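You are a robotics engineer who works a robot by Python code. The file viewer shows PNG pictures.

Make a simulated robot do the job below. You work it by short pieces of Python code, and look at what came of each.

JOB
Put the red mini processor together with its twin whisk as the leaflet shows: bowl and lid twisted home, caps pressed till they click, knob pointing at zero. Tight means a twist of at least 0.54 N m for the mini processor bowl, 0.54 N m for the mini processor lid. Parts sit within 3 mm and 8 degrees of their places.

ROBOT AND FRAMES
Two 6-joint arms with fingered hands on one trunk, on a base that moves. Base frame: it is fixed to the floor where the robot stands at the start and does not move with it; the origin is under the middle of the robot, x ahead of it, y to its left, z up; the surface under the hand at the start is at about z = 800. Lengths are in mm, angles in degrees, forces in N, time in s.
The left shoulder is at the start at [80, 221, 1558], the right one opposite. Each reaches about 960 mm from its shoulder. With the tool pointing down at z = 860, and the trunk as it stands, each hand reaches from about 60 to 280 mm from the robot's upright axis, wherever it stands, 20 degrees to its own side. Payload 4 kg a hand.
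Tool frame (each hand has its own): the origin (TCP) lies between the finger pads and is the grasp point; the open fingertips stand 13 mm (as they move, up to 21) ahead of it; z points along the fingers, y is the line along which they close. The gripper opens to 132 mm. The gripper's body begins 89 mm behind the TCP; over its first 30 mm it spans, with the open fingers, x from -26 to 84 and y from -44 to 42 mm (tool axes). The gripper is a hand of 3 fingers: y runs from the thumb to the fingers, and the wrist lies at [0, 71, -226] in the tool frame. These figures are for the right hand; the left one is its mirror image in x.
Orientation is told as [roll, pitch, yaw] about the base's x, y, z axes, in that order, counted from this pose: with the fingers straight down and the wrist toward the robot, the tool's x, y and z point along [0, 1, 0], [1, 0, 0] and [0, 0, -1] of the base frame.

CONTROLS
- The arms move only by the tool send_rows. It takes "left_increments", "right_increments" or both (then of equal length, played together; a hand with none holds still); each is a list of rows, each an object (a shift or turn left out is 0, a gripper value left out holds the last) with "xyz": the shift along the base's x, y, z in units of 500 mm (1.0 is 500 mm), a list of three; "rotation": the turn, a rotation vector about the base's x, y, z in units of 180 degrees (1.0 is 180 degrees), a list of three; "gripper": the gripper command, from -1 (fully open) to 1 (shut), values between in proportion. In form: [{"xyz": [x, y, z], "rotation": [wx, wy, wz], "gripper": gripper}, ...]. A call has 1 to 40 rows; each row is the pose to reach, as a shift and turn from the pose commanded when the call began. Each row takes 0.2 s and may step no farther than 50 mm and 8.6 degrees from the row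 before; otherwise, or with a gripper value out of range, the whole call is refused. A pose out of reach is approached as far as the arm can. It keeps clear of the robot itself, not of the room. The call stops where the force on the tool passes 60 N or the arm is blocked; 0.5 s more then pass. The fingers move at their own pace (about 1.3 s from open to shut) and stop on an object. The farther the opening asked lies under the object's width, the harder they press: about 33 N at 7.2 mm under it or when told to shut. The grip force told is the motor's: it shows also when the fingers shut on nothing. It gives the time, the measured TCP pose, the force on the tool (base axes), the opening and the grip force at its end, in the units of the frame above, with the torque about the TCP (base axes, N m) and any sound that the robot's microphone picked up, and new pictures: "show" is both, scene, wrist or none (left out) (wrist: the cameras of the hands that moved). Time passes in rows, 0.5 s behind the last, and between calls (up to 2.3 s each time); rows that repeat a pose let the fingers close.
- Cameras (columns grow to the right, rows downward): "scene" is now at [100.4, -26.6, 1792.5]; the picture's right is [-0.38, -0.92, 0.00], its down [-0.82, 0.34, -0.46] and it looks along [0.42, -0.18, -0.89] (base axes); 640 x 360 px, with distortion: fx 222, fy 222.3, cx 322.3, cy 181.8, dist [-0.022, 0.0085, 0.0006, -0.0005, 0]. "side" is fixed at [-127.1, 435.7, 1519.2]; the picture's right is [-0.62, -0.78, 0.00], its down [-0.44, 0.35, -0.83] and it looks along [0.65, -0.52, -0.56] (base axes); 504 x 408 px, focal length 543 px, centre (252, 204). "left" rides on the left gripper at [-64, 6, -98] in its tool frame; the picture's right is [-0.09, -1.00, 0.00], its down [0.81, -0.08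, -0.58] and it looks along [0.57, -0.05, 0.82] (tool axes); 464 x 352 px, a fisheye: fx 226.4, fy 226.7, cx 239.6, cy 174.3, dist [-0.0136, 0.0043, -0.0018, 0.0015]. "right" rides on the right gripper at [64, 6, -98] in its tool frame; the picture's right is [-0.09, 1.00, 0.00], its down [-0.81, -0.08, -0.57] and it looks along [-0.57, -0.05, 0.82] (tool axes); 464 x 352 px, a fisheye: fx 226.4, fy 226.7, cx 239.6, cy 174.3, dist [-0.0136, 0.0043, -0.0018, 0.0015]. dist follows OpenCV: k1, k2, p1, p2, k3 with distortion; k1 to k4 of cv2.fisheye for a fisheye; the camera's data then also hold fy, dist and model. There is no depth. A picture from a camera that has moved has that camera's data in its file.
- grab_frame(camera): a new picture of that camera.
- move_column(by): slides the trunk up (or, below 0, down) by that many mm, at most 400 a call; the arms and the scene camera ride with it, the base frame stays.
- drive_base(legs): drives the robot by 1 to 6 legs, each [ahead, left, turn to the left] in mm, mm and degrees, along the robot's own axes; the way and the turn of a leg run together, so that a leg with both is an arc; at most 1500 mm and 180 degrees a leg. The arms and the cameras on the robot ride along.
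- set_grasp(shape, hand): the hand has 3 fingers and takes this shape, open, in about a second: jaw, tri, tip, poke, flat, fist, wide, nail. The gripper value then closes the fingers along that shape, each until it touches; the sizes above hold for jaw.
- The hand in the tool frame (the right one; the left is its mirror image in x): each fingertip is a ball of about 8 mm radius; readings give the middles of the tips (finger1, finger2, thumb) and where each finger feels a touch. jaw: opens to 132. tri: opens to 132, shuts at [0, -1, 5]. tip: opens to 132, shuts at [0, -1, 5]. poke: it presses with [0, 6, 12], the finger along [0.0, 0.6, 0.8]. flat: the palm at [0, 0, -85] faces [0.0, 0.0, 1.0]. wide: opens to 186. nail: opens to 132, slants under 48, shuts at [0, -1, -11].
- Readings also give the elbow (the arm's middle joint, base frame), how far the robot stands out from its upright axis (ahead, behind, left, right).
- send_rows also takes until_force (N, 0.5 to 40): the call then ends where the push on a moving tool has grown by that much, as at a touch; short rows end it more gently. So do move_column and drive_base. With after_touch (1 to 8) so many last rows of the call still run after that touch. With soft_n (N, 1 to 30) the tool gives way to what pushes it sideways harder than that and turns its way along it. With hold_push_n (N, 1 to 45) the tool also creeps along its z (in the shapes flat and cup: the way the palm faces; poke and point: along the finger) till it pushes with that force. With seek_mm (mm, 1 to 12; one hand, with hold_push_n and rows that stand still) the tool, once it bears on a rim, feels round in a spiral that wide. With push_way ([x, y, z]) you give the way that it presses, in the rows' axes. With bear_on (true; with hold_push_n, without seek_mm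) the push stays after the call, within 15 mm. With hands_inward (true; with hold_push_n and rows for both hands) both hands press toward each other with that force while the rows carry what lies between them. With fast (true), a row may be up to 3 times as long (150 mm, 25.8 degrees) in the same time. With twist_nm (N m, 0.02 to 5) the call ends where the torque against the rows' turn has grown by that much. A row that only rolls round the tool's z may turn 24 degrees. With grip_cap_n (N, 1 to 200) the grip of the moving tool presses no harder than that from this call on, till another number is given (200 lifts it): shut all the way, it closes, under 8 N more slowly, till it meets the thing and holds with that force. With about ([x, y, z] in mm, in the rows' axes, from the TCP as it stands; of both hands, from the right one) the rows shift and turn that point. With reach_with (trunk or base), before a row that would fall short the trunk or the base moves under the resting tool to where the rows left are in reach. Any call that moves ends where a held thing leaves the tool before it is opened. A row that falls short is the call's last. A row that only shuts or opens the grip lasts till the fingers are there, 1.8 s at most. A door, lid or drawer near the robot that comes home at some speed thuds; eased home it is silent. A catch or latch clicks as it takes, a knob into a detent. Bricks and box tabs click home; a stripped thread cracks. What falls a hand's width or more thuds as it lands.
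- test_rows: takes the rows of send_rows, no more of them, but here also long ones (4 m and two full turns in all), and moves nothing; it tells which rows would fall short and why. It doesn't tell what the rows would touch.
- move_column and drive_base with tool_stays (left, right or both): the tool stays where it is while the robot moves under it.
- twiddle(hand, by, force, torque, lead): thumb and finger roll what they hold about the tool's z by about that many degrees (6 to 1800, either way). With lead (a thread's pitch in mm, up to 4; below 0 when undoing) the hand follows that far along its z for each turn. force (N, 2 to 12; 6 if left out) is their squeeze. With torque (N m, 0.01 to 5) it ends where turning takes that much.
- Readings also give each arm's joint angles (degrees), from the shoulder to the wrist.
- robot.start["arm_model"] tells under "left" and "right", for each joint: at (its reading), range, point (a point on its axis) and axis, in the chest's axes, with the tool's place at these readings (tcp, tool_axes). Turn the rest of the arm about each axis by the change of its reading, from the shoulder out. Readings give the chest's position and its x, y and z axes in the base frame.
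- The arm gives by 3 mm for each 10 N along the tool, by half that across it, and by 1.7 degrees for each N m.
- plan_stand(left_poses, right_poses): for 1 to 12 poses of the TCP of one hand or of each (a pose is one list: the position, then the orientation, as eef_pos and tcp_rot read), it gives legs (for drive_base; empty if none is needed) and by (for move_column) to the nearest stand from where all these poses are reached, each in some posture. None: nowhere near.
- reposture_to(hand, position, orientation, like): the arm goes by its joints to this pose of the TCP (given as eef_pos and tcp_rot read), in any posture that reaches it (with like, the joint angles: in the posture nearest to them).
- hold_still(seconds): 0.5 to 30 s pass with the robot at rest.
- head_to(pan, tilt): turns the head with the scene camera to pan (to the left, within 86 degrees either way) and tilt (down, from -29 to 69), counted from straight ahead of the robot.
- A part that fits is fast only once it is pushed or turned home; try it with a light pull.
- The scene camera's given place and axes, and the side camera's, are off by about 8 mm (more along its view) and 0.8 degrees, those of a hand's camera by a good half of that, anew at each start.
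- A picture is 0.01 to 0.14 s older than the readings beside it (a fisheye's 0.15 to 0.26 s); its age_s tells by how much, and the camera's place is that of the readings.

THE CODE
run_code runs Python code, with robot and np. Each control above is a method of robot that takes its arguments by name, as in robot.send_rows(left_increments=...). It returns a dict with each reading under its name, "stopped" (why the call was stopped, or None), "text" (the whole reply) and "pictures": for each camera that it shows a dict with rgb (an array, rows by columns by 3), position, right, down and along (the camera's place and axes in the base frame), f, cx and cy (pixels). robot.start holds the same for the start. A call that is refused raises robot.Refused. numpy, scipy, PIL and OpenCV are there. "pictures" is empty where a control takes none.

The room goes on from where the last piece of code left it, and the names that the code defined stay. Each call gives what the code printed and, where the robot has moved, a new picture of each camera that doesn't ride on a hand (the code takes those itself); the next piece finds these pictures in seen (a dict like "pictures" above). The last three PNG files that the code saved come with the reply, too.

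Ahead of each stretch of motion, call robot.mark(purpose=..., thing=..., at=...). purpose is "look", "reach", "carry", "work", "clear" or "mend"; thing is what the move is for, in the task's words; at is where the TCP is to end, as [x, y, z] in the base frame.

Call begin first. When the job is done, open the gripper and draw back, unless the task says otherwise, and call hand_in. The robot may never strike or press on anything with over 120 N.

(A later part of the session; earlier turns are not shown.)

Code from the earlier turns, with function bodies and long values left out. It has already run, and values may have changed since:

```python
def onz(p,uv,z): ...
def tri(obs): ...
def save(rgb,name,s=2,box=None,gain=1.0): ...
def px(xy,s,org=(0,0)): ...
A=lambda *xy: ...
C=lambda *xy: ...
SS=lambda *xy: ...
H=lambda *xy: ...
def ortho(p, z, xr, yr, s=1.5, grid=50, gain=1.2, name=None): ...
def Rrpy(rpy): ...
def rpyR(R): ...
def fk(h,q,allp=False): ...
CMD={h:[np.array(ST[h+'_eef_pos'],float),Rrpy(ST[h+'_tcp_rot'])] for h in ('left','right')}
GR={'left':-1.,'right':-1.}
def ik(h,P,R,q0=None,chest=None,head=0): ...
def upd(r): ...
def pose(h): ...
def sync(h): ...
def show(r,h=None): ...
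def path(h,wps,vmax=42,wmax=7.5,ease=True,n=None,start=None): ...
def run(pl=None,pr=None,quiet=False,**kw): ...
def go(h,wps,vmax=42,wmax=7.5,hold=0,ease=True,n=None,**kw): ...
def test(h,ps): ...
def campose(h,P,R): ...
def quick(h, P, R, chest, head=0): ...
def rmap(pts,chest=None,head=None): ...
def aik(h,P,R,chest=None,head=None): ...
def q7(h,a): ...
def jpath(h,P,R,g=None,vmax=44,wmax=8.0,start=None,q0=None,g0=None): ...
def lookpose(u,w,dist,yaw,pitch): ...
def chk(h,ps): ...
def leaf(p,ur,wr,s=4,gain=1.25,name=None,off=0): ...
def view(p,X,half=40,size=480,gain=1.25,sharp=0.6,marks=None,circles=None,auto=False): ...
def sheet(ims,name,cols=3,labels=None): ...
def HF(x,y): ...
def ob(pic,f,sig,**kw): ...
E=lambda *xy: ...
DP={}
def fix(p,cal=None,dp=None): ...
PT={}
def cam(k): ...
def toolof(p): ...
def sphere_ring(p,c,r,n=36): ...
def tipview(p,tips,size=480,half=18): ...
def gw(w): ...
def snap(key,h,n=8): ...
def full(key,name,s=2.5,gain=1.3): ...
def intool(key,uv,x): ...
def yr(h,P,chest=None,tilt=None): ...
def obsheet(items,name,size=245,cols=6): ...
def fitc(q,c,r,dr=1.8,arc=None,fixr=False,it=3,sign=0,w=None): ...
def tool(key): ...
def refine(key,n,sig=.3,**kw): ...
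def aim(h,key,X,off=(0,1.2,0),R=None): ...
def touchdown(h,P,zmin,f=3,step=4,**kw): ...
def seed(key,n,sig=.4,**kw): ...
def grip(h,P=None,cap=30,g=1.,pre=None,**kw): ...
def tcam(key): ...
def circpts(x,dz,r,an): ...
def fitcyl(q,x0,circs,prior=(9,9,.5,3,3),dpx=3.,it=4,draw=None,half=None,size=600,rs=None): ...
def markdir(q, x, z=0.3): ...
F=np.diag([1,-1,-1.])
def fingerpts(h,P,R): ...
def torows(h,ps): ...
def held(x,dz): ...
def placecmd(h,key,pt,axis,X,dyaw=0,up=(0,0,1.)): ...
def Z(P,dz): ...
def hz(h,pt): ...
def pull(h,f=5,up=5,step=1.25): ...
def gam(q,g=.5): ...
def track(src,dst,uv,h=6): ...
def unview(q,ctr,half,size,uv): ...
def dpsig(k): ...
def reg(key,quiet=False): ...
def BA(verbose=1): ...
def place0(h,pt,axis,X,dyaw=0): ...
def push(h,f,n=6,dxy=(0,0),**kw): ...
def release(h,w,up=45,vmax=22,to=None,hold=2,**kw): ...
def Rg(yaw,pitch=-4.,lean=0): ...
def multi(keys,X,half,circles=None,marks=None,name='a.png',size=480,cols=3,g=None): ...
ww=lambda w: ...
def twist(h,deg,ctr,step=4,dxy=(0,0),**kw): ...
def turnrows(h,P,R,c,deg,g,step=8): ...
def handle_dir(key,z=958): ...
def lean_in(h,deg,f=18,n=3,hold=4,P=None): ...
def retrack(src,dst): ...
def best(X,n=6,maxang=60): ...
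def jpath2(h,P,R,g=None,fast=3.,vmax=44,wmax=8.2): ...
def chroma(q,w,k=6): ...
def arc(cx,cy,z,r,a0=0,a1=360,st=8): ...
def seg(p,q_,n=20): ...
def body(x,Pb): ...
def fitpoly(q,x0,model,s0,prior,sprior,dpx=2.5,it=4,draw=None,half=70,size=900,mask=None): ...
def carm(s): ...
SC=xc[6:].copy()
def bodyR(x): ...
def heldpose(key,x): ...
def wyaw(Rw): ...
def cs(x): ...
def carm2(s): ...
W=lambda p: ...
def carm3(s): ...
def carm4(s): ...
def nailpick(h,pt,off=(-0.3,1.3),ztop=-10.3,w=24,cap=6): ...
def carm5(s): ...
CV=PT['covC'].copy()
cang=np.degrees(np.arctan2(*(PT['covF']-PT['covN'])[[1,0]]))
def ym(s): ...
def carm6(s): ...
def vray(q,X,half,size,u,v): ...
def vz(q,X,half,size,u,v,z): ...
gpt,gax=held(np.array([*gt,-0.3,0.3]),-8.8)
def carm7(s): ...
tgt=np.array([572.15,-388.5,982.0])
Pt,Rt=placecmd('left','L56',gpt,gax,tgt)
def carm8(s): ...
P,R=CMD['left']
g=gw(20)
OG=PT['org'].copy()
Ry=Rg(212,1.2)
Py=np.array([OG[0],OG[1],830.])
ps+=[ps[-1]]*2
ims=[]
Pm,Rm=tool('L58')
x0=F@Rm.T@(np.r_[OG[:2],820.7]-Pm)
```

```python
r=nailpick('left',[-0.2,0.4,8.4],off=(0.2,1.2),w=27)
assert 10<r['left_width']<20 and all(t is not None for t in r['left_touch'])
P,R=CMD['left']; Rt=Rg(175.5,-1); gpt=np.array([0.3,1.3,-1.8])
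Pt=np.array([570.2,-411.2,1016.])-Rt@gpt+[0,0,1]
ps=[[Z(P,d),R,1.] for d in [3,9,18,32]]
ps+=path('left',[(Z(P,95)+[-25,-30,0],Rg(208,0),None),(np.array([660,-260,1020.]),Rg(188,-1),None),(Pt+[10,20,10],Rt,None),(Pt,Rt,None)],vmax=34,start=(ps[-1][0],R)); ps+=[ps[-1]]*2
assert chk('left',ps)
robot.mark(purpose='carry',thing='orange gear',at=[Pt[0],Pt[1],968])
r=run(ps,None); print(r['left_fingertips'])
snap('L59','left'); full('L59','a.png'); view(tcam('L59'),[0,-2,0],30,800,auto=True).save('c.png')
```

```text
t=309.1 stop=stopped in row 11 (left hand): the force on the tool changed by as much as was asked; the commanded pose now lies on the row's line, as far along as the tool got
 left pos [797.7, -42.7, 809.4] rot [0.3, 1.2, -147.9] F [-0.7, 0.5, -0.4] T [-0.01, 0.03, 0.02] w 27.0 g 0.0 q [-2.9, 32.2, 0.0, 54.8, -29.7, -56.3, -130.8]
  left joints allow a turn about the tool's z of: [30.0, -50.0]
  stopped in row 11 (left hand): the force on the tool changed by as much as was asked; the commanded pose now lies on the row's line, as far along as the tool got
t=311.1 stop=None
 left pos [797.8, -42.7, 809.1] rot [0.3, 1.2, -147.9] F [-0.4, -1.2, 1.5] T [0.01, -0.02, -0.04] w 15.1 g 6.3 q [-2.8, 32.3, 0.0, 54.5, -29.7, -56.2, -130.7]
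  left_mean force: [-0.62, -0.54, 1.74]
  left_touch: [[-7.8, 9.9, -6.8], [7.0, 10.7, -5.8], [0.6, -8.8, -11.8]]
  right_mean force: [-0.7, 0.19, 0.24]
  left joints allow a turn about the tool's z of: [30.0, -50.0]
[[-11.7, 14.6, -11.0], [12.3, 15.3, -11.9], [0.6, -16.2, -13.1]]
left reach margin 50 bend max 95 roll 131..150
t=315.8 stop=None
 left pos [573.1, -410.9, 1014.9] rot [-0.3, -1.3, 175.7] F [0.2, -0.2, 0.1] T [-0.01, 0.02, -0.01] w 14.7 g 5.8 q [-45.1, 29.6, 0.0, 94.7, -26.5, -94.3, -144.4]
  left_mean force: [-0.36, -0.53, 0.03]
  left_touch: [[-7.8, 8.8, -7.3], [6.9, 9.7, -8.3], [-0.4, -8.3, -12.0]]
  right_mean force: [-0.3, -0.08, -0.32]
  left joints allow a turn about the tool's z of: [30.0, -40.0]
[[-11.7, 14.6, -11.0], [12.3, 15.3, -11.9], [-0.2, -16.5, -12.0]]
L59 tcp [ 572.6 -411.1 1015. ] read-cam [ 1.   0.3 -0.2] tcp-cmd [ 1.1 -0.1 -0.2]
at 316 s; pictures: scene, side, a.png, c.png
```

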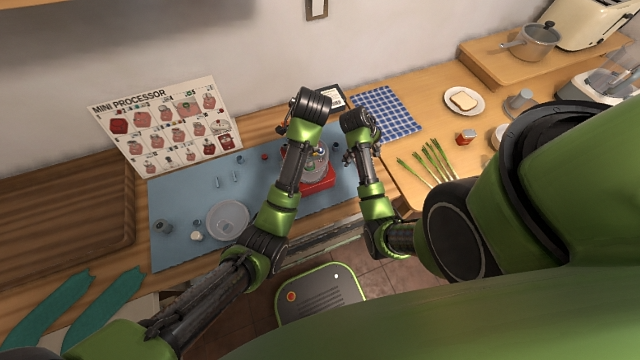

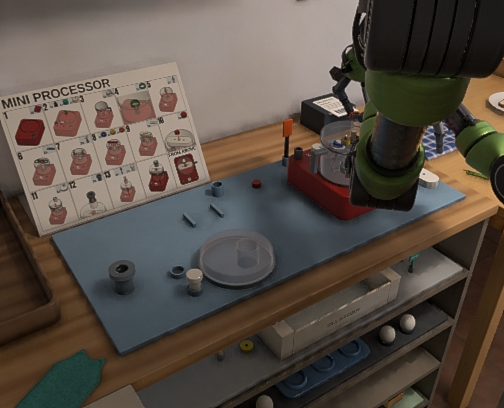

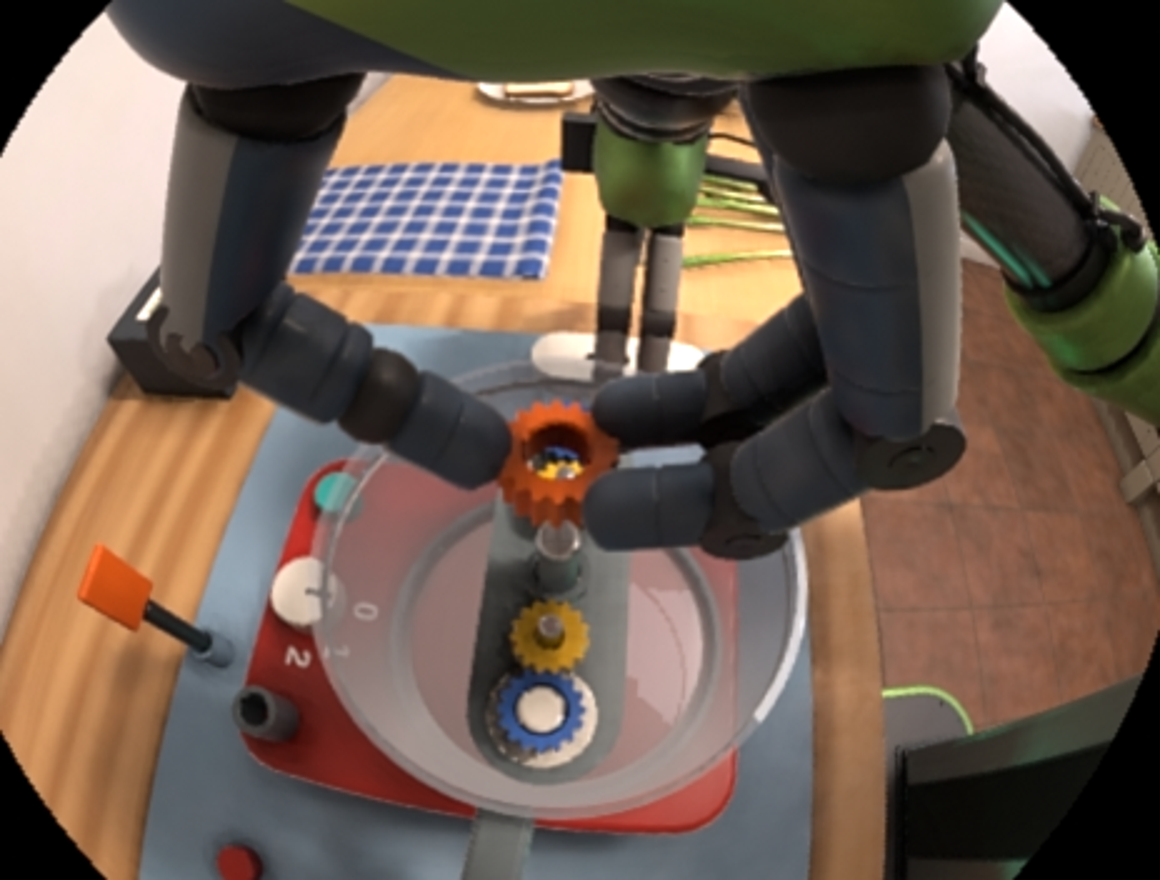

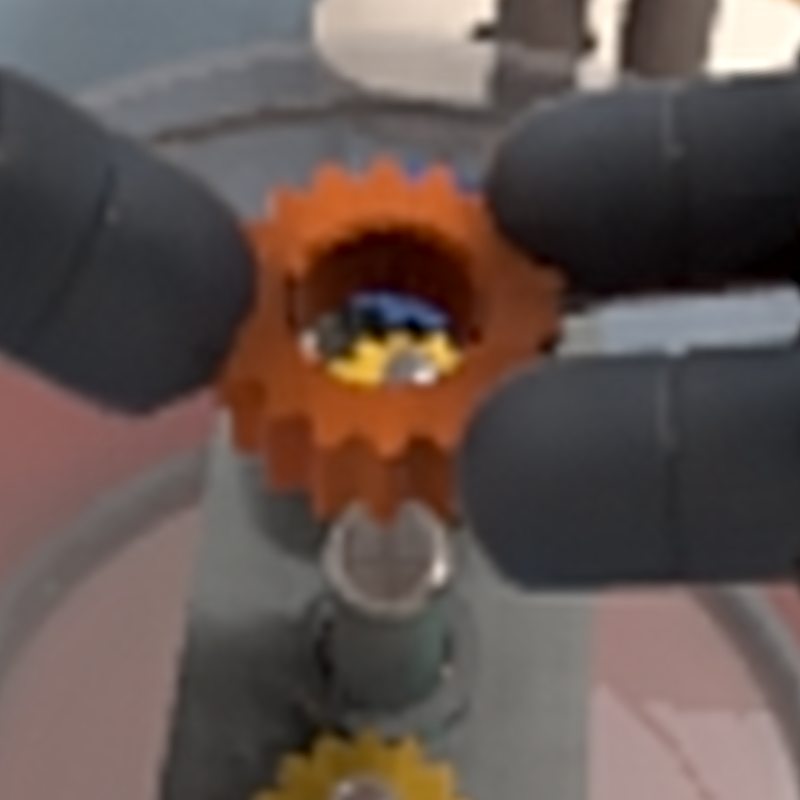

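```python
ob('L59',HF,.5,sock=(251,706),d0=(365,611),tealP=(334,493),red=(237,862),d2=(297,657),knobP=(303,592))
reg('L59'); ims=[]
oc=[(0,6.5,(-180,180)),(-8.3,6.4,(-45,45))]
xh=fitcyl(tcam('L59'),[0.6,-1.2,10.8,1.5,0],oc,prior=(3,3,.5,4,4),draw=ims,half=18,rs=.1,dpx=2)
gpt,gax=held(xh,-8.8); Pm,Rm=tool('L59'); print('gear bottom',W(gpt).round(1),(Rm@gax).round(3))
def carm9(s):
    w,L,hx,hr,br,cr,bz,pz,px=s
    return [seg([-20,w,0],[40,w,0]),seg([-5,-w,0],[40,-w,0]),arc(hx,0,2.2,15.1,-100,100),arc(hx,0,15,5.9,0,360,12),arc(px,0,pz,2.8,0,360,20),arc(L-w,0,0,w,-90,90),arc(0,0,0.5,br,-80,80,10)]
xc=fitpoly(cam('L59'),[570.2,-411.2,961,0,1,86],carm9,SC,[3,3,1,3,3,3],[.05]*9,draw=ims,size=600,half=60,dpx=3.5,it=6)
xs=fitcyl(cam('L59'),[xc[0],xc[1],xc[2]+25.3],[(0,5.7,(50,310))],prior=(3,3,.5,.3,.3),draw=ims,half=18,rs=.15,dpx=2.5)
sheet(ims,'c.png')
```

```text
L59 dp [-0.62  0.39  0.98  0.03 -0.01  0.02] {'sock': (-0.6, -1.2), 'd0': (0.1, 0.0), 'tealP': (-0.3, 0.8), 'red': (0.7, -0.9), 'd2': (0.1, 0.1), 'knobP': (0.1, 0.6)}
fit [ 1.28 -1.31 10.89  4.14 -0.09] dr [ 0.05 -0.03] sd [0.33 0.1  0.48 1.11 0.74] cost/n 0.13
gear bottom [ 571.3 -411.9 1018.1] [-0.05  -0.002  0.999]
fit [ 570.2  -411.48  959.99    1.53    1.17   85.89] shape [21.58 62.45 43.51 11.91  9.73  6.63  2.2  20.97 22.29] sd [0.13 0.14 0.5  0.49 0.4  0.26] cost/n 0.11
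fit [ 570.61 -411.85  985.31   -0.02    0.  ] dr [0.04] sd [0.07 0.26 0.49 0.3  0.3 ] cost/n 0.05
at 316 s; pictures: c.png
```

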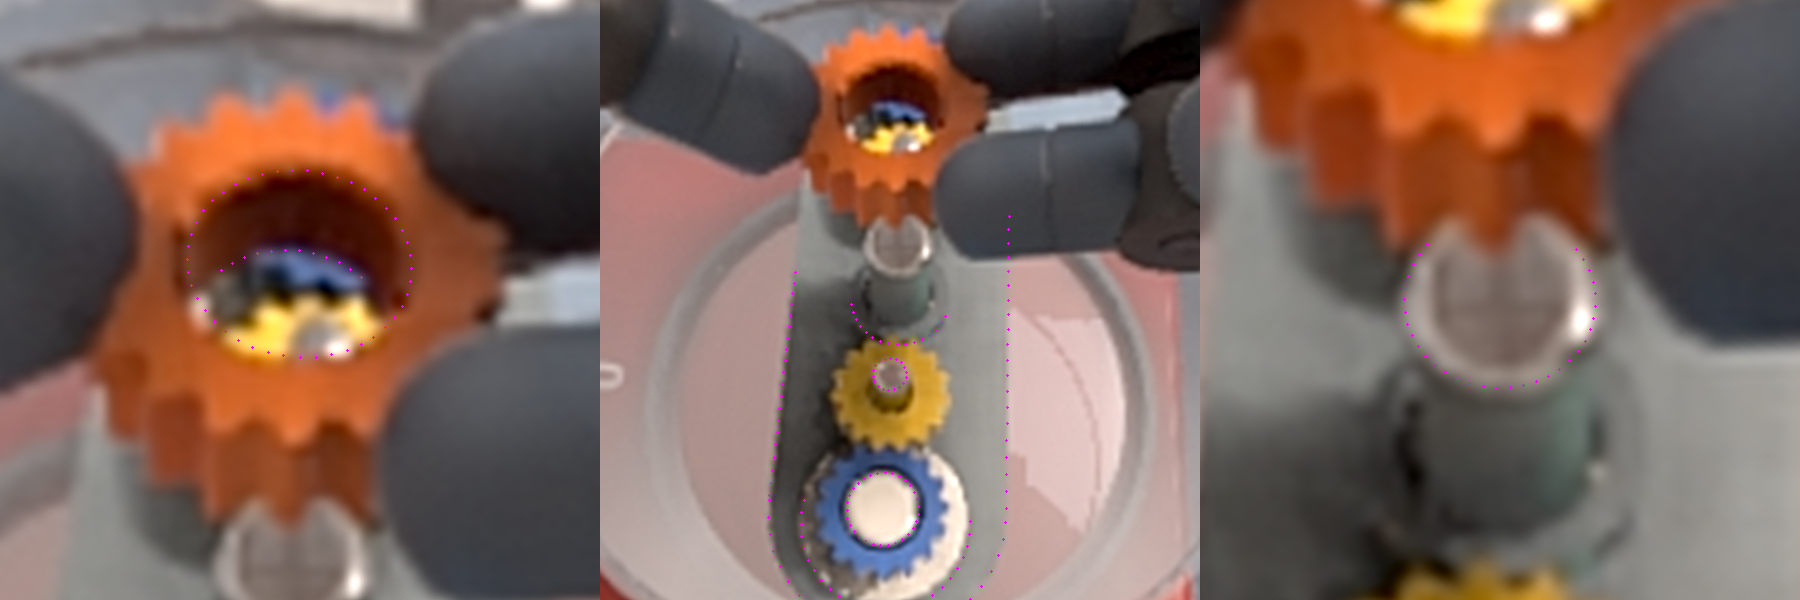

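```python
gpt,gax=held(np.array([1.0,-1.3,10.9,3.0,0]),-8.8)
Pt,Rt=placecmd('left','L59',gpt,gax,[570.5,-411.8,985.5]); print(Pt,rpyR(Rt),CMD['left'][0])
ps=[[Z(Pt,d),Rt,1.] for d in [27,22,17,12,8,5,2.5,0.5,-1.5,-4,-7,-10,-12.5,-14.5,-16.5,-18.5,-20]]
r=run(ps,None,until_force=2); print(hz('left',gpt))
snap('L60','left'); full('L60','a.png'); view(tcam('L60'),[0,-2,0],35,800,auto=True).save('c.png')
```

```text
[ 570.7646109  -411.23523417  982.58604435] [  0.41046918  -2.72595154 175.48665435] [ 571.48801538 -411.00044135 1015.17758602]
t=319.6 stop=None
 left pos [570.5, -412.3, 963.6] rot [0.2, -2.8, 175.6] F [0.1, -0.1, -1.0] T [0.06, 0.02, -0.01] w 14.6 g 6.1 q [-44.6, 26.6, 0.0, 90.5, -24.9, -88.5, -141.3]
  left_touch: [[-6.8, 9.5, -6.8], [6.0, 9.5, -6.0], [0.1, -9.6, -12.2]]
  left joints allow a turn about the tool's z of: [30.0, -50.0]
[ 569.7 -413.2  965.8]
L60 tcp [ 570.6 -411.9  963.4] read-cam [-0.2 -0.8  0.4] tcp-cmd [-0.2 -0.6  0.8]
at 320 s; pictures: scene, side, a.png, c.png
```

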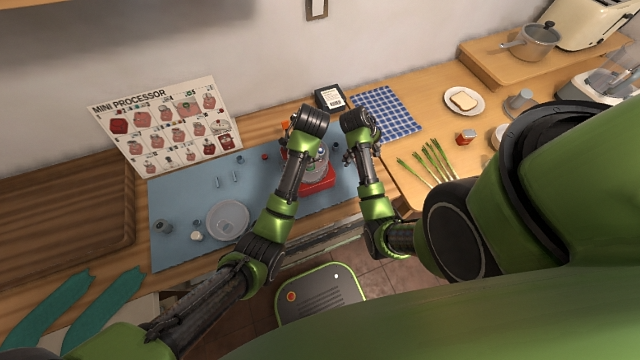

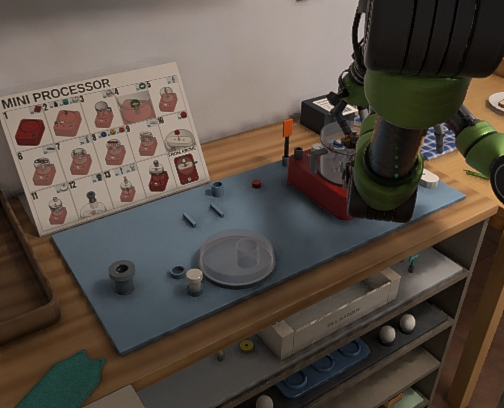

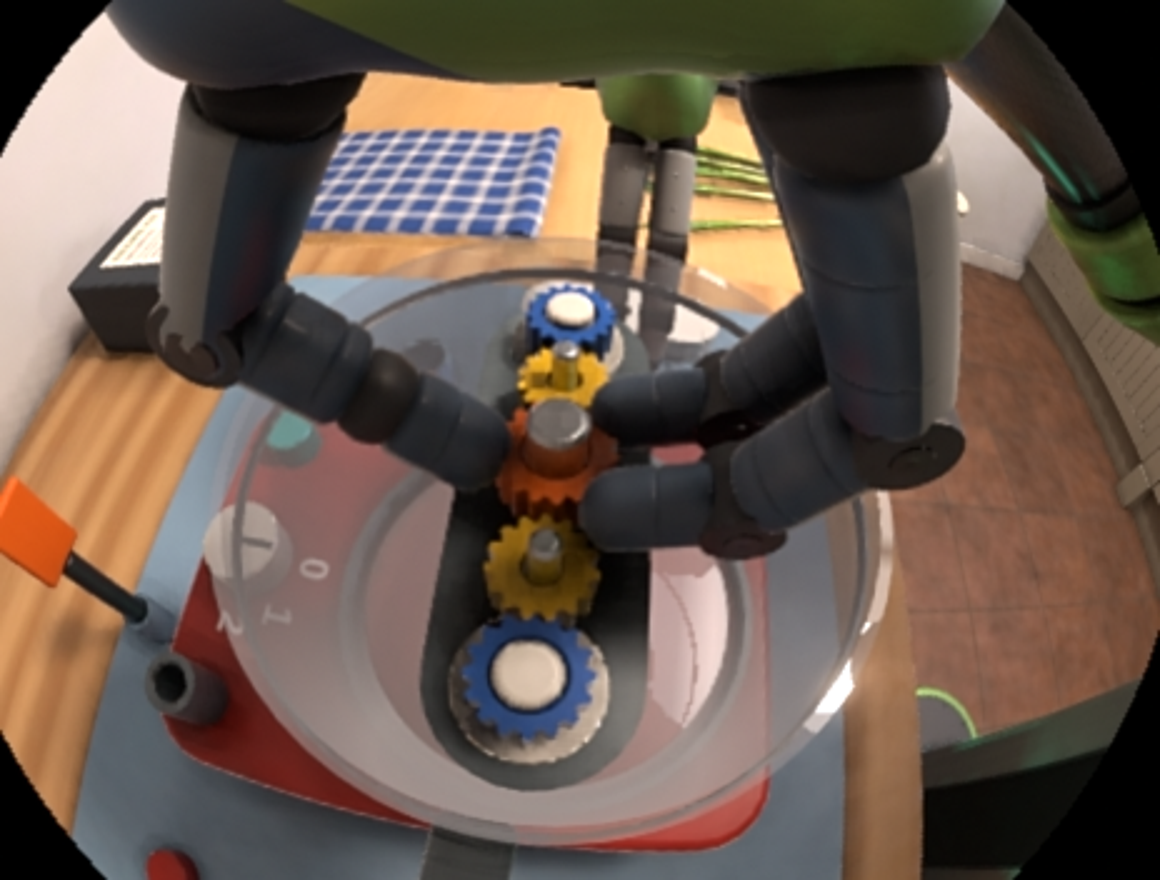

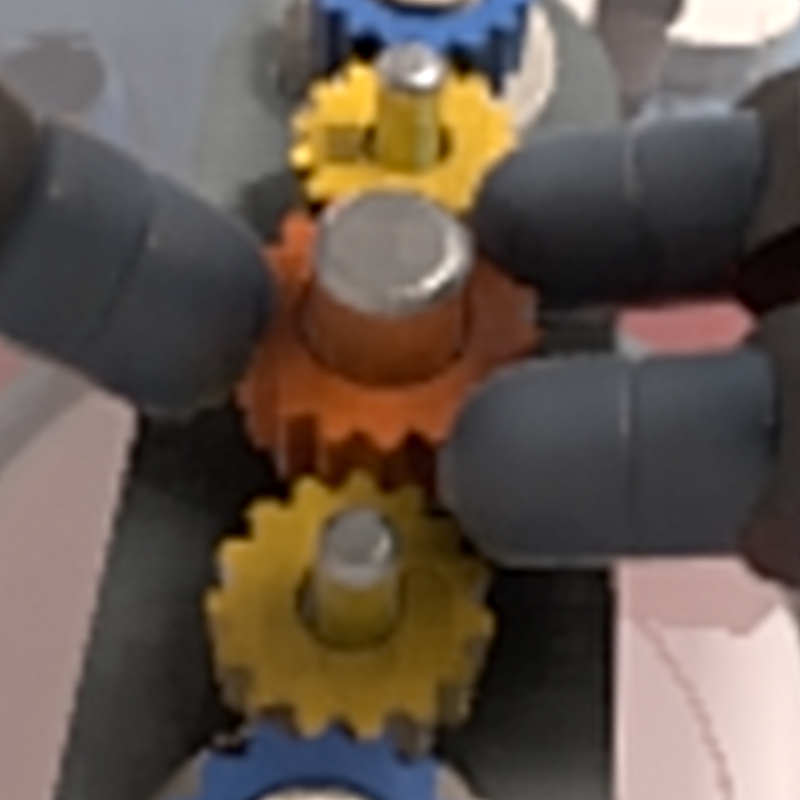

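```python
snap('R62','right'); full('R62','a.png'); ims=[]
def covm(s):
    w,L,r0,r1,px=s
    return [seg([-40,w,0],[40,w,0]),seg([-40,-w,0],[40,-w,0]),arc(L-w,0,0,w,-90,90),arc(-L+w,0,0,w,90,130,5),arc(-L+w,0,0,w,230,270,5),arc(0,0,0,r0,0,360,12),arc(px,0,0,r1,0,360,20),arc(-px,0,0,r1,0,360,20)]
xv=fitpoly(cam('R62'),[*CV,0,0,cang],covm,[21,62.5,6.5,3.6,22.3],[3,3,.7,.5,.5,2],[1,2,.5,.5,.2],draw=ims,size=900,dpx=4,it=6)
ims.append(view(cam('R52'),[530,-622,822],70,900,auto=True,circles=[(*body(xv,np.array([41,0,0])),21.5),(*body(xv,np.array([41,0,-19])),21.5)]))
sheet(ims,'c.png')
```

```text
R62 tcp [ 528.3 -622.7  872.1] read-cam [-0.5  0.1  0.7] tcp-cmd [ 0.7 -1.1  0.1]
fit [ 528.85 -622.37  831.19    0.01   -0.32   -5.07] shape [22.12 63.49  6.47  3.51 22.41] sd [0.31 0.06 0.63 0.45 0.28 0.11] cost/n 0.03
at 320 s; pictures: a.png, c.png
```

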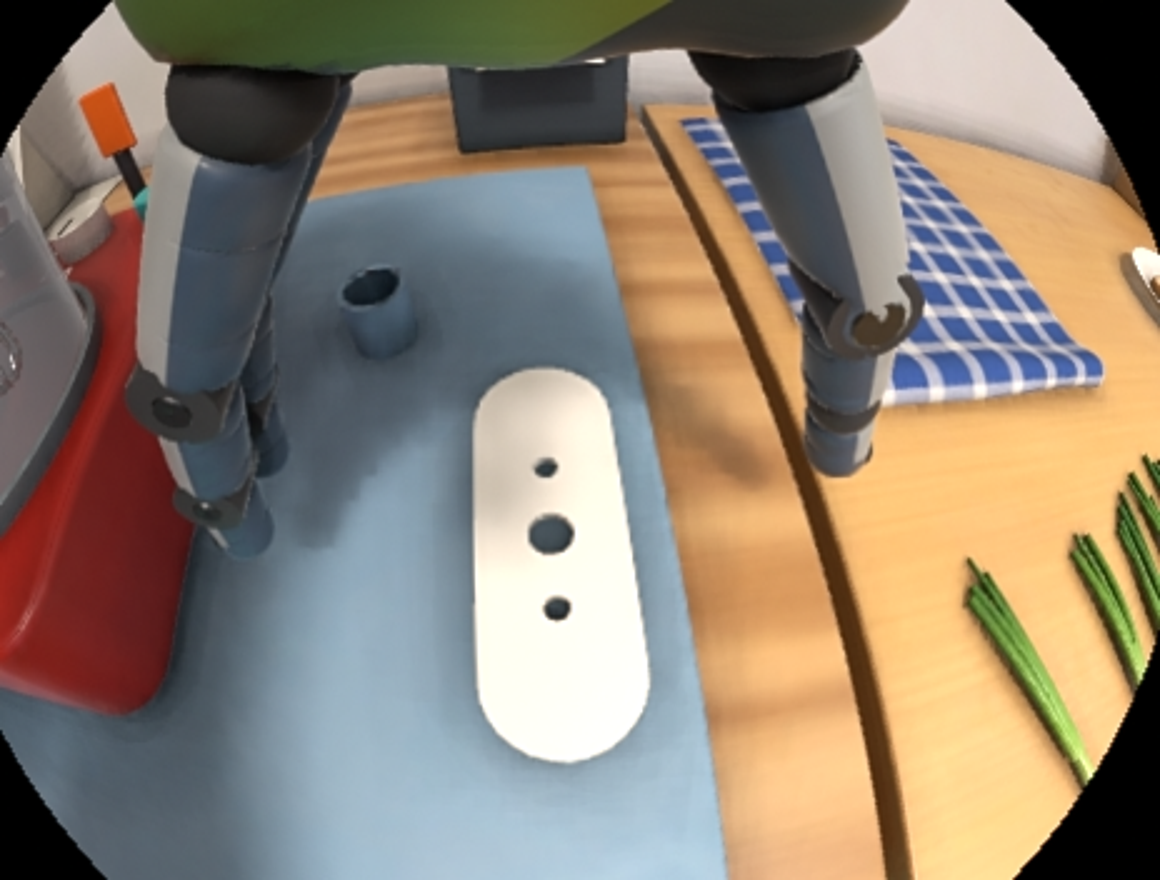

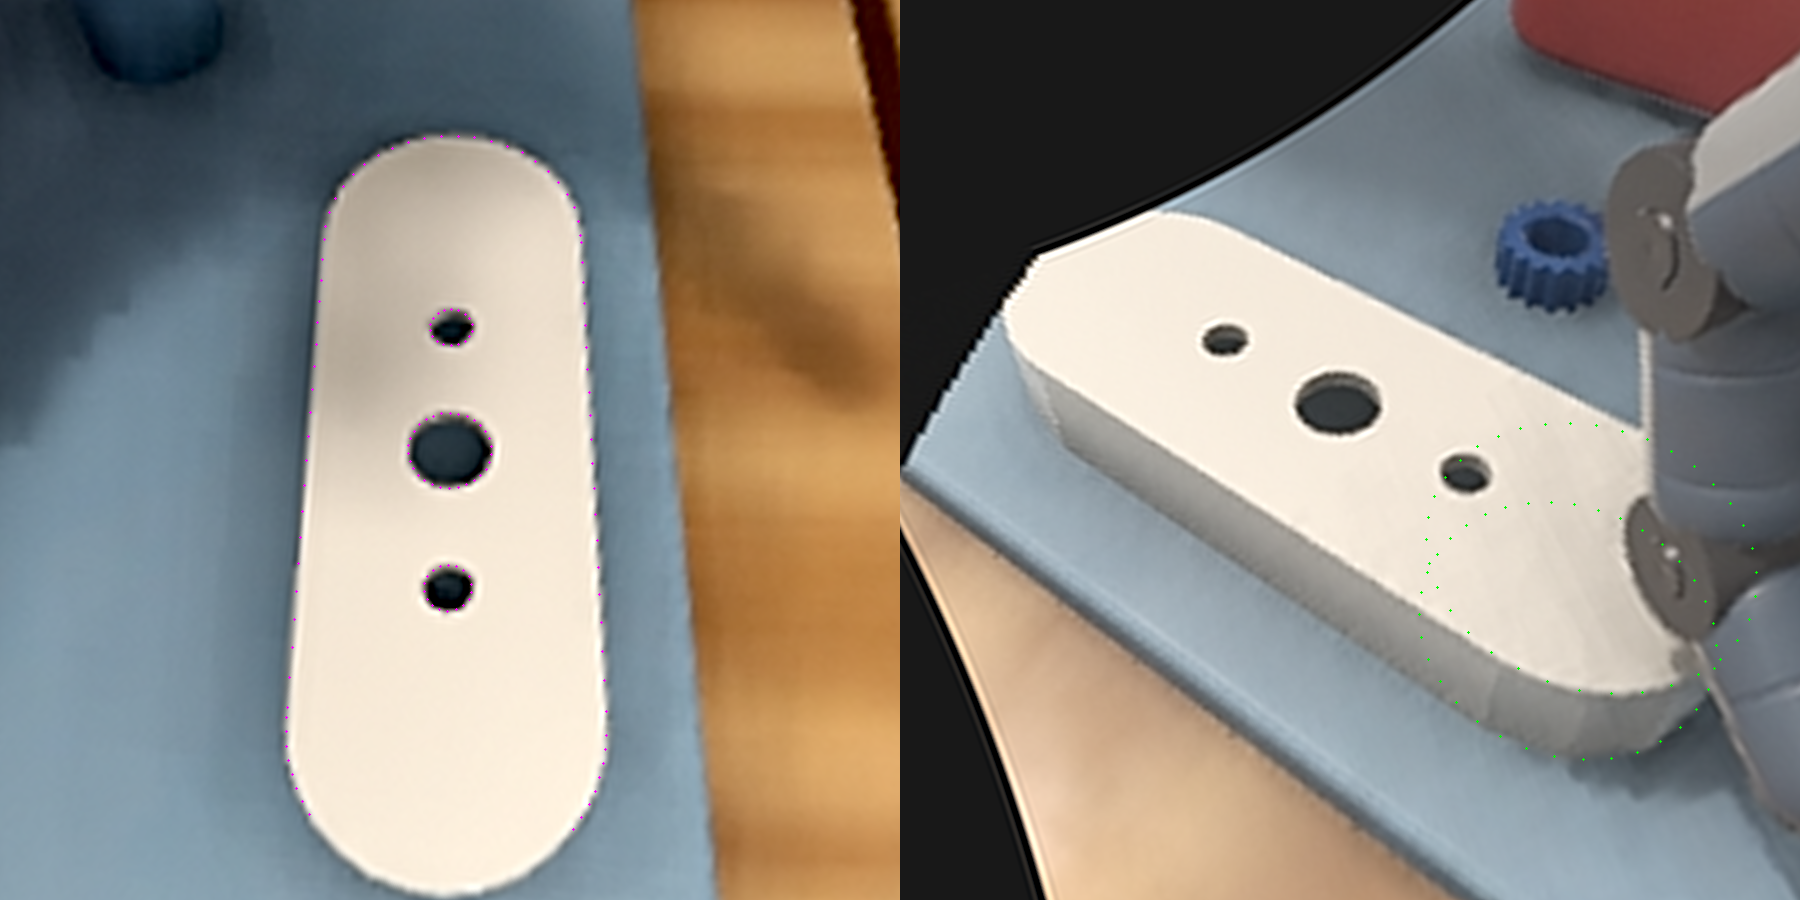

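```python
print(robot.start['arm_model']['right']['range'])
SV=xv[6:].copy()
P,R=CMD['left']; g=gw(23)
pl=[[Z(P,.3),R,g],[Z(P,1.5),R,g],[Z(P,4),R,g],[Z(P,12),R,g],[Z(P,26),R,g]]; GR['left']=g
RC=PT['red'].copy(); Ry=Rg(182,1.2); Py=np.array([RC[0],RC[1],832.])
pl+=path('left',[(P+[8,8,52],R,None),(np.array([690,-300,1005.]),Rg(180,0),gw(28)),(np.array([735,-275,930.]),Ry,None),(Py,Ry,None)],vmax=36,start=(pl[-1][0],R)); pl+=[pl[-1]]*2
Rc=Rg(79.5,-1.5); Pg=aim('right','R62',[xv[0],xv[1],825.2],off=(0,0,4.4),R=Rc); print(Pg)
g=gw(58); P,R=CMD['right']
pr=[[P,R,GR['right']]]*6+path('right',[(Z(Pg,25),Rc,gw(62)),(Pg,Rc,g)],vmax=5,wmax=2); pr+=[pr[-1]]*2
print(len(pl),len(pr)); assert chk('left',pl) and chk('right',pr)
robot.mark(purpose='reach',thing='white cover (left hand: red cap)',at=Pg.tolist())
r=run(pl,pr)
snap('R63','right'); snap('L61','left'); full('L61','a.png'); ims=[]
Pm,Rm=tool('R63'); x0=F@Rm.T@(xv[:3]-Pm); d0_=F@Rm.T@np.array([np.cos(np.radians(-5.07)),np.sin(np.radians(-5.07)),0]); y0=np.degrees(np.arctan2(d0_[1],d0_[0])); print(x0,y0)
xt=fitpoly(tcam('R63'),[*x0,1.5,0,y0],covm,SV,[3,3,2,2,2,3],[.05]*5,draw=ims,size=700,dpx=4,it=6)
snap('S20','scene'); ims.append(view(cam('S20'),[570,-412,950],85,700,auto=True)); sheet(ims,'c.png')
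```

```text
[[-107.0, 107.0], [-66.0, 124.0], [0.0, 0.0], [2.0, 147.0], [-164.0, 164.0], [-115.0, 115.0], [-172.0, 172.0]]
[ 528.1576561  -621.35531999  829.52546946]
19 18
left reach margin 66 bend max 93 roll 142..152
right reach margin 184 bend max 101 roll -110..-101
t=324.3 stop=None
 left pos [737.9, -277.4, 832.6] rot [0.0, 1.0, -178.0] F [0.0, 0.5, 0.2] T [-0.02, -0.03, 0.01] w 26.4 g 0.1 q [-24.2, 30.4, 0.0, 61.5, -23.4, -57.1, -142.8]
 right pos [527.8, -623.5, 829.2] rot [0.0, -1.6, 79.5] F [1.6, 0.2, 0.3] T [-0.01, -0.01, 0.01] w 58.0 g 0.1 q [10.6, 6.2, 0.0, 96.4, -38.6, -97.1, -101.0]
  left_mean force: [0.14, -0.32, -0.08]
  right_mean force: [-0.44, 0.32, -0.37]
  left joints allow a turn about the tool's z of: [20.0, -70.0]
  right joints allow a turn about the tool's z of: [30.0, -70.0]
R63 tcp [ 528.7 -623.1  829.3] read-cam [-1.9 -0.7 -0.2] tcp-cmd [ 0.6 -1.8 -0.2]
L61 tcp [ 738.  -277.1  832.3] read-cam [-0.1 -0.5  0.5] tcp-cmd [0.3 0.3 0.3]
[ 0.02452612 -0.83577386  1.87606973] -174.64088310750552
fit [   0.81   -0.85    2.53    1.47    0.11 -174.59] shape [22.12 63.48  6.49  3.54 22.43] sd [0.13 0.06 0.2  0.6  0.18 0.09] cost/n 0.03
at 324 s; pictures: scene, side, a.png, c.png
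```

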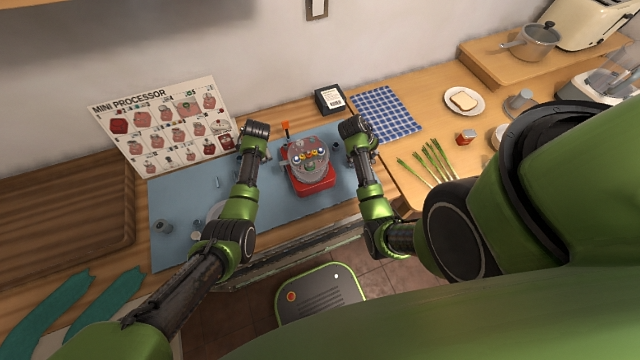

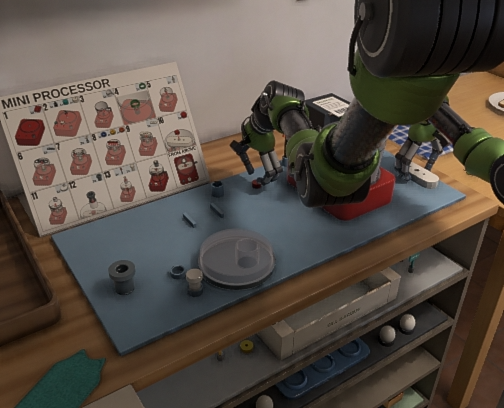

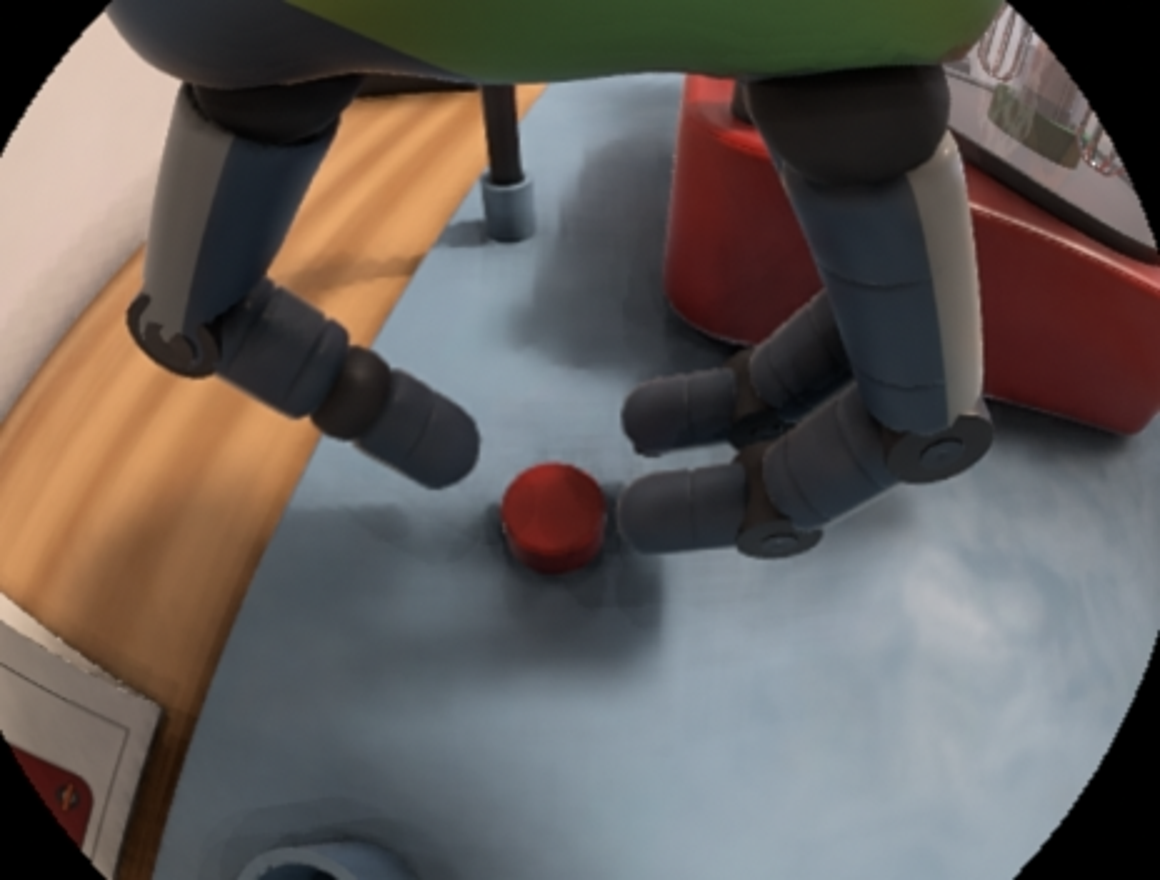

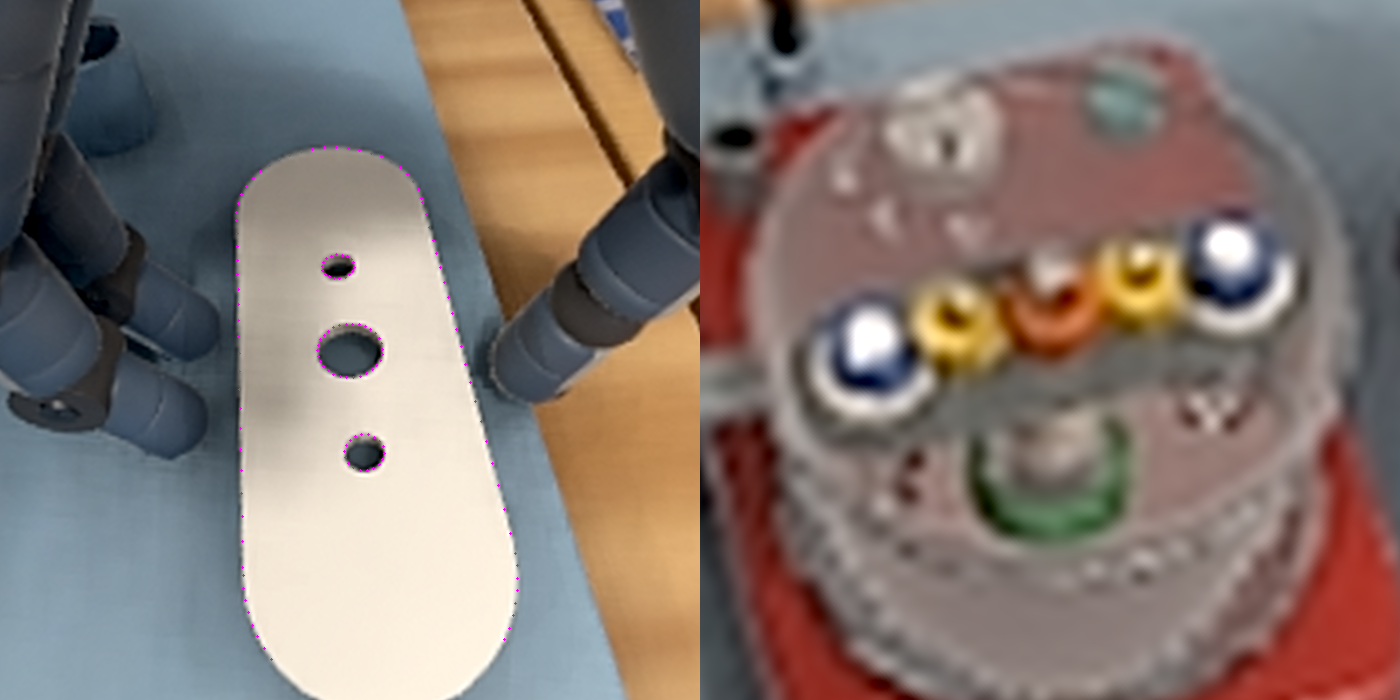

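```python
P,R=CMD['right']
r=grip('right',P+R@np.array([0.6,0.8,0]),cap=15)
snap('R64','right'); ims=[]
xt=fitpoly(tcam('R64'),[0.2,-0.5,2.5,1.5,0,184],covm,SV,[3,3,2,2,2,3],[.05]*5,draw=ims,size=600,dpx=5,it=6)
Pw,Rw=heldpose('R64',xt); print(Pw,wyaw(Rw),Rw[:,2])
for yw in (170,172,174,176):
    print(yw,[aik('right',np.array([570,-412,z]),Rg(yw,-1.5))[0].round(1)[4:] for z in (980,1030)])
Pm,Rm=tool('L61'); x0=F@Rm.T@(RC-Pm); print(x0)
xr=fitcyl(tcam('L61'),[*x0,-1.1,0],[(0,11.2,(-120,120)),(0,11,(120,240)),(-10.3,11.3,(125,235))],prior=(3,3,.7,.3,.3),draw=ims,half=20,rs=.4,dpx=3)
ims.append(view(cam('L32'),RC-[0,0,5],20,600,auto=True,circles=[(*RC,11.2),(*(RC-[0,0,10.3]),11.2)]))
sheet(ims,'c.png')
```

```text
t=326.0 stop=None
 right pos [528.1, -621.1, 828.7] rot [0.0, -1.7, 79.5] F [0.5, -1.2, 0.0] T [-0.02, -0.01, -0.02] w 40.3 g 15.5 q [10.4, 6.0, 0.0, 96.5, -38.6, -97.2, -100.9]
  left_mean force: [-0.07, -0.12, -0.07]
  right_mean force: [-0.14, 0.13, 0.16]
  right_touch: [[11.3, 21.6, 5.1], [-11.6, 23.0, 5.0], [0.4, -22.6, 4.0]]
  right joints allow a turn about the tool's z of: [30.0, -70.0]
[[11.7, 27.4, 4.6], [-12.0, 29.1, 4.6], [-0.5, -27.9, 3.4]]
R64 tcp [ 528.2 -621.4  828.7] read-cam [-0.3  0.6 -0.1] tcp-cmd [ 0.5 -0.9 -0.8]
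fit [ -0.1   -0.7    3.23   1.9   -0.44 184.33] shape [22.12 63.48  6.48  3.53 22.43] sd [0.13 0.06 0.2  0.61 0.18 0.09] cost/n 0.03
[ 528.43480536 -620.80469007  831.99253014] -6.13814567171465 [0.00831988 0.00278788 0.9999615 ]
170 [array([  91.8, -166.2]), array([ 100.2, -167.9])]
172 [array([  91.5, -168. ]), array([ 100. , -169.5])]
174 [array([  91.3, -169.8]), array([  99.7, -171. ])]
176 [array([  91. , -171.6]), array([  99.6, -172.6])]
[  0.25077296  -0.47343407 -10.24223278]
fit [-0.91 -0.1  -9.58 -1.06 -0.05] dr [0.91 0.48 0.57] sd [0.37 0.09 0.66 0.29 0.3 ] cost/n 0.09
at 326 s; pictures: scene, side, c.png
```

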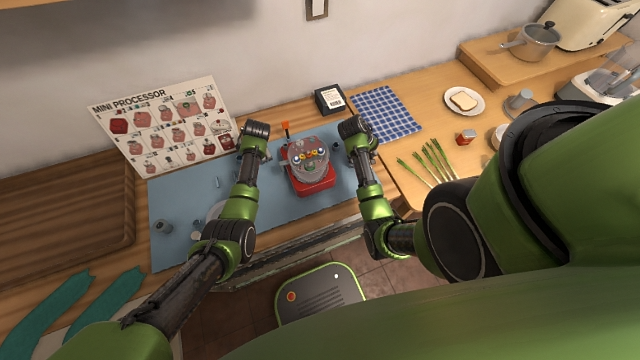

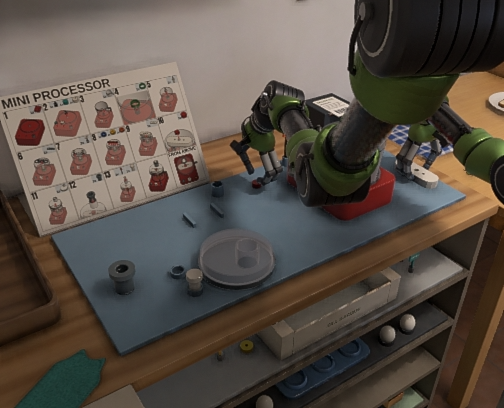

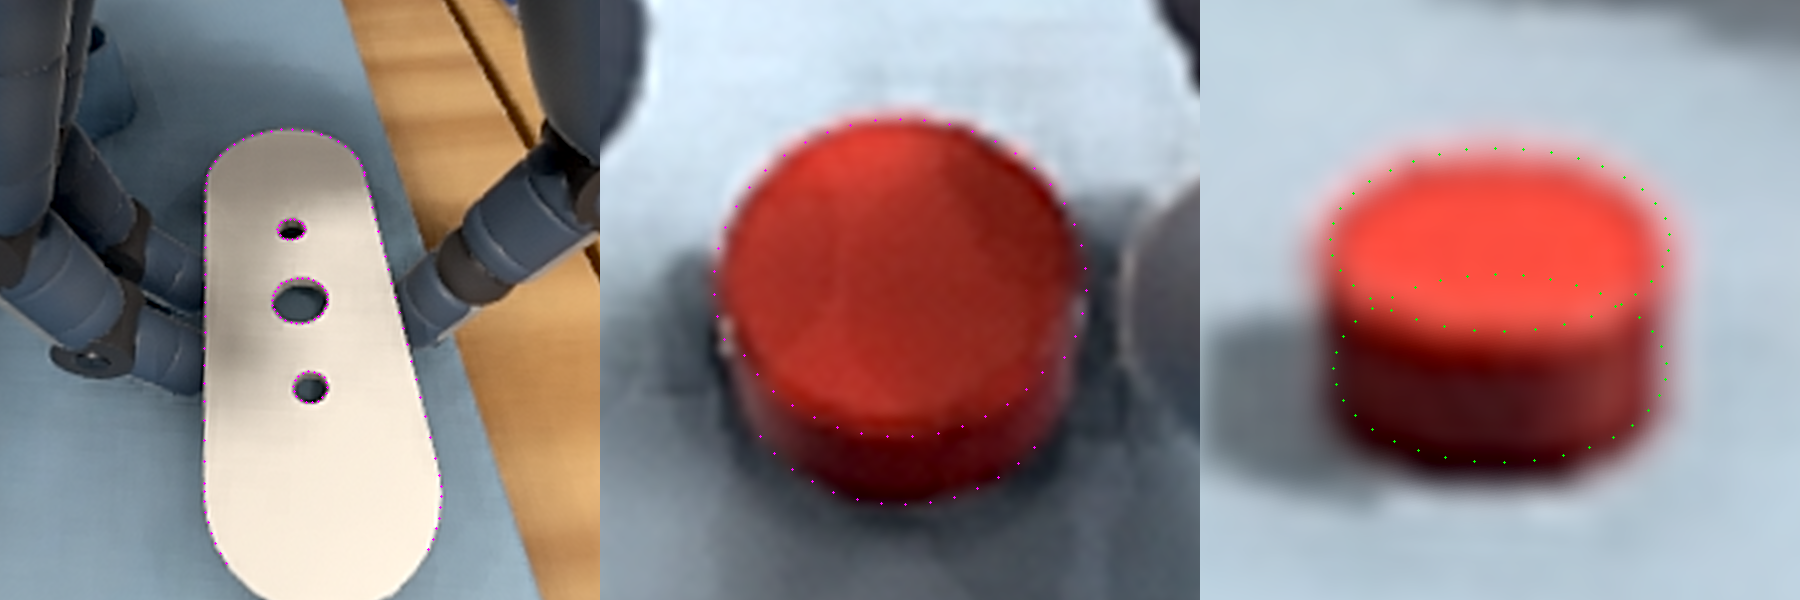

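```python
robot.mark(purpose='reach',thing='red cap',at=[RC[0],RC[1],811])
r=nailpick('left',[-0.6,0.2,9.8],off=(0.2,1.2),ztop=-11.8,w=28,cap=8)
assert 10<r['left_width']<22 and all(t is not None for t in r['left_touch'])
P,R=CMD['left']
pl=[[Z(P,d),R,1.] for d in [3,9,18,32]]
pl+=path('left',[(Z(P,110)+[-15,10,0],Rg(176,0),None),(np.array([680,-258,1010.]),Rg(164,0),None)],vmax=18,start=(pl[-1][0],R))
v_pt=F@xt[:3]; v_ax=F@bodyR(xt)[:,2]
Pt,Rt=place0('right',v_pt,v_ax,[570.2,-411.6,1013],dyaw=85.9-wyaw(Rw)); print(Pt,rpyR(Rt))
P,R=CMD['right']
pr=[[Z(P,d),R,1.] for d in [3,9,18,32]]
pr+=path('right',[(Z(P,110)+[0,5,0],Rg(100,-1.5),None),(np.array([540,-580,1022.]),Rg(126,-1.5),None),(np.array([566,-450,1026.]),Rg(163,-1.5),None),(Z(Pt,9)+[0,-5,0],Rt,None),(Pt,Rt,None)],vmax=30,start=(pr[-1][0],R)); pr+=[pr[-1]]*2
print(len(pl),len(pr)); assert chk('left',pl) and chk('right',pr)
robot.mark(purpose='carry',thing='white cover',at=Z(Pt,-33).tolist())
r=run(pl,pr)
snap('R65','right'); full('R65','a.png'); snap('L62','left'); full('L62','b.png')
```

```text
t=328.6 stop=stopped in row 10 (left hand): the force on the tool changed by as much as was asked; the commanded pose now lies on the row's line, as far along as the tool got
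 left pos [739.4, -276.8, 811.1] rot [-0.2, 1.1, -177.9] F [0.3, 0.6, -0.1] T [0.01, -0.04, 0.02] w 26.6 g 0.1 q [-24.1, 31.0, 0.0, 56.7, -24.6, -53.3, -140.9]
  left_touch: [None, None, [1.0, -21.9, -1.1]]
  right_touch: [[10.7, 20.5, 4.7], [-12.0, 23.2, 5.9], [-0.5, -21.9, 3.8]]
  left joints allow a turn about the tool's z of: [20.0, -60.0]
  stopped in row 10 (left hand): the force on the tool changed by as much as was asked; the commanded pose now lies on the row's line, as far along as the tool got
t=330.8 stop=None
 left pos [739.2, -276.9, 809.1] rot [0.1, 1.0, -177.9] F [1.2, 0.9, 2.6] T [-0.01, 0.05, 0.01] w 17.1 g 7.7 q [-24.0, 31.1, 0.0, 56.4, -24.5, -53.1, -140.9]
  left_mean force: [-0.41, 0.45, 1.97]
  left_touch: [[-7.0, 10.2, -7.6], [6.9, 10.5, -7.3], [-0.4, -10.9, -12.6]]
  right_mean force: [0.03, 0.1, 0.16]
  right_touch: [[11.1, 20.6, 4.6], [-11.8, 23.0, 4.8], [0.3, -21.6, 4.3]]
  left joints allow a turn about the tool's z of: [20.0, -50.0]
[[-12.4, 14.5, -10.5], [12.1, 15.9, -11.2], [-0.4, -17.3, -12.9]]
[ 570.77410098 -411.75855955 1009.74435175] [ -0.44107589  -1.89848995 171.55122507]
16 21
left reach margin 55 bend max 86 roll 141..171
Traceback (most recent call last):
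  File "code162", line 12, in <module>
    print(len(pl),len(pr)); assert chk('left',pl) and chk('right',pr)
                                   ^^^^^^^^^^^^^^^^^^^^^^^^^^^^^^^^^^
AssertionError
at 331 s; pictures: scene, side
```

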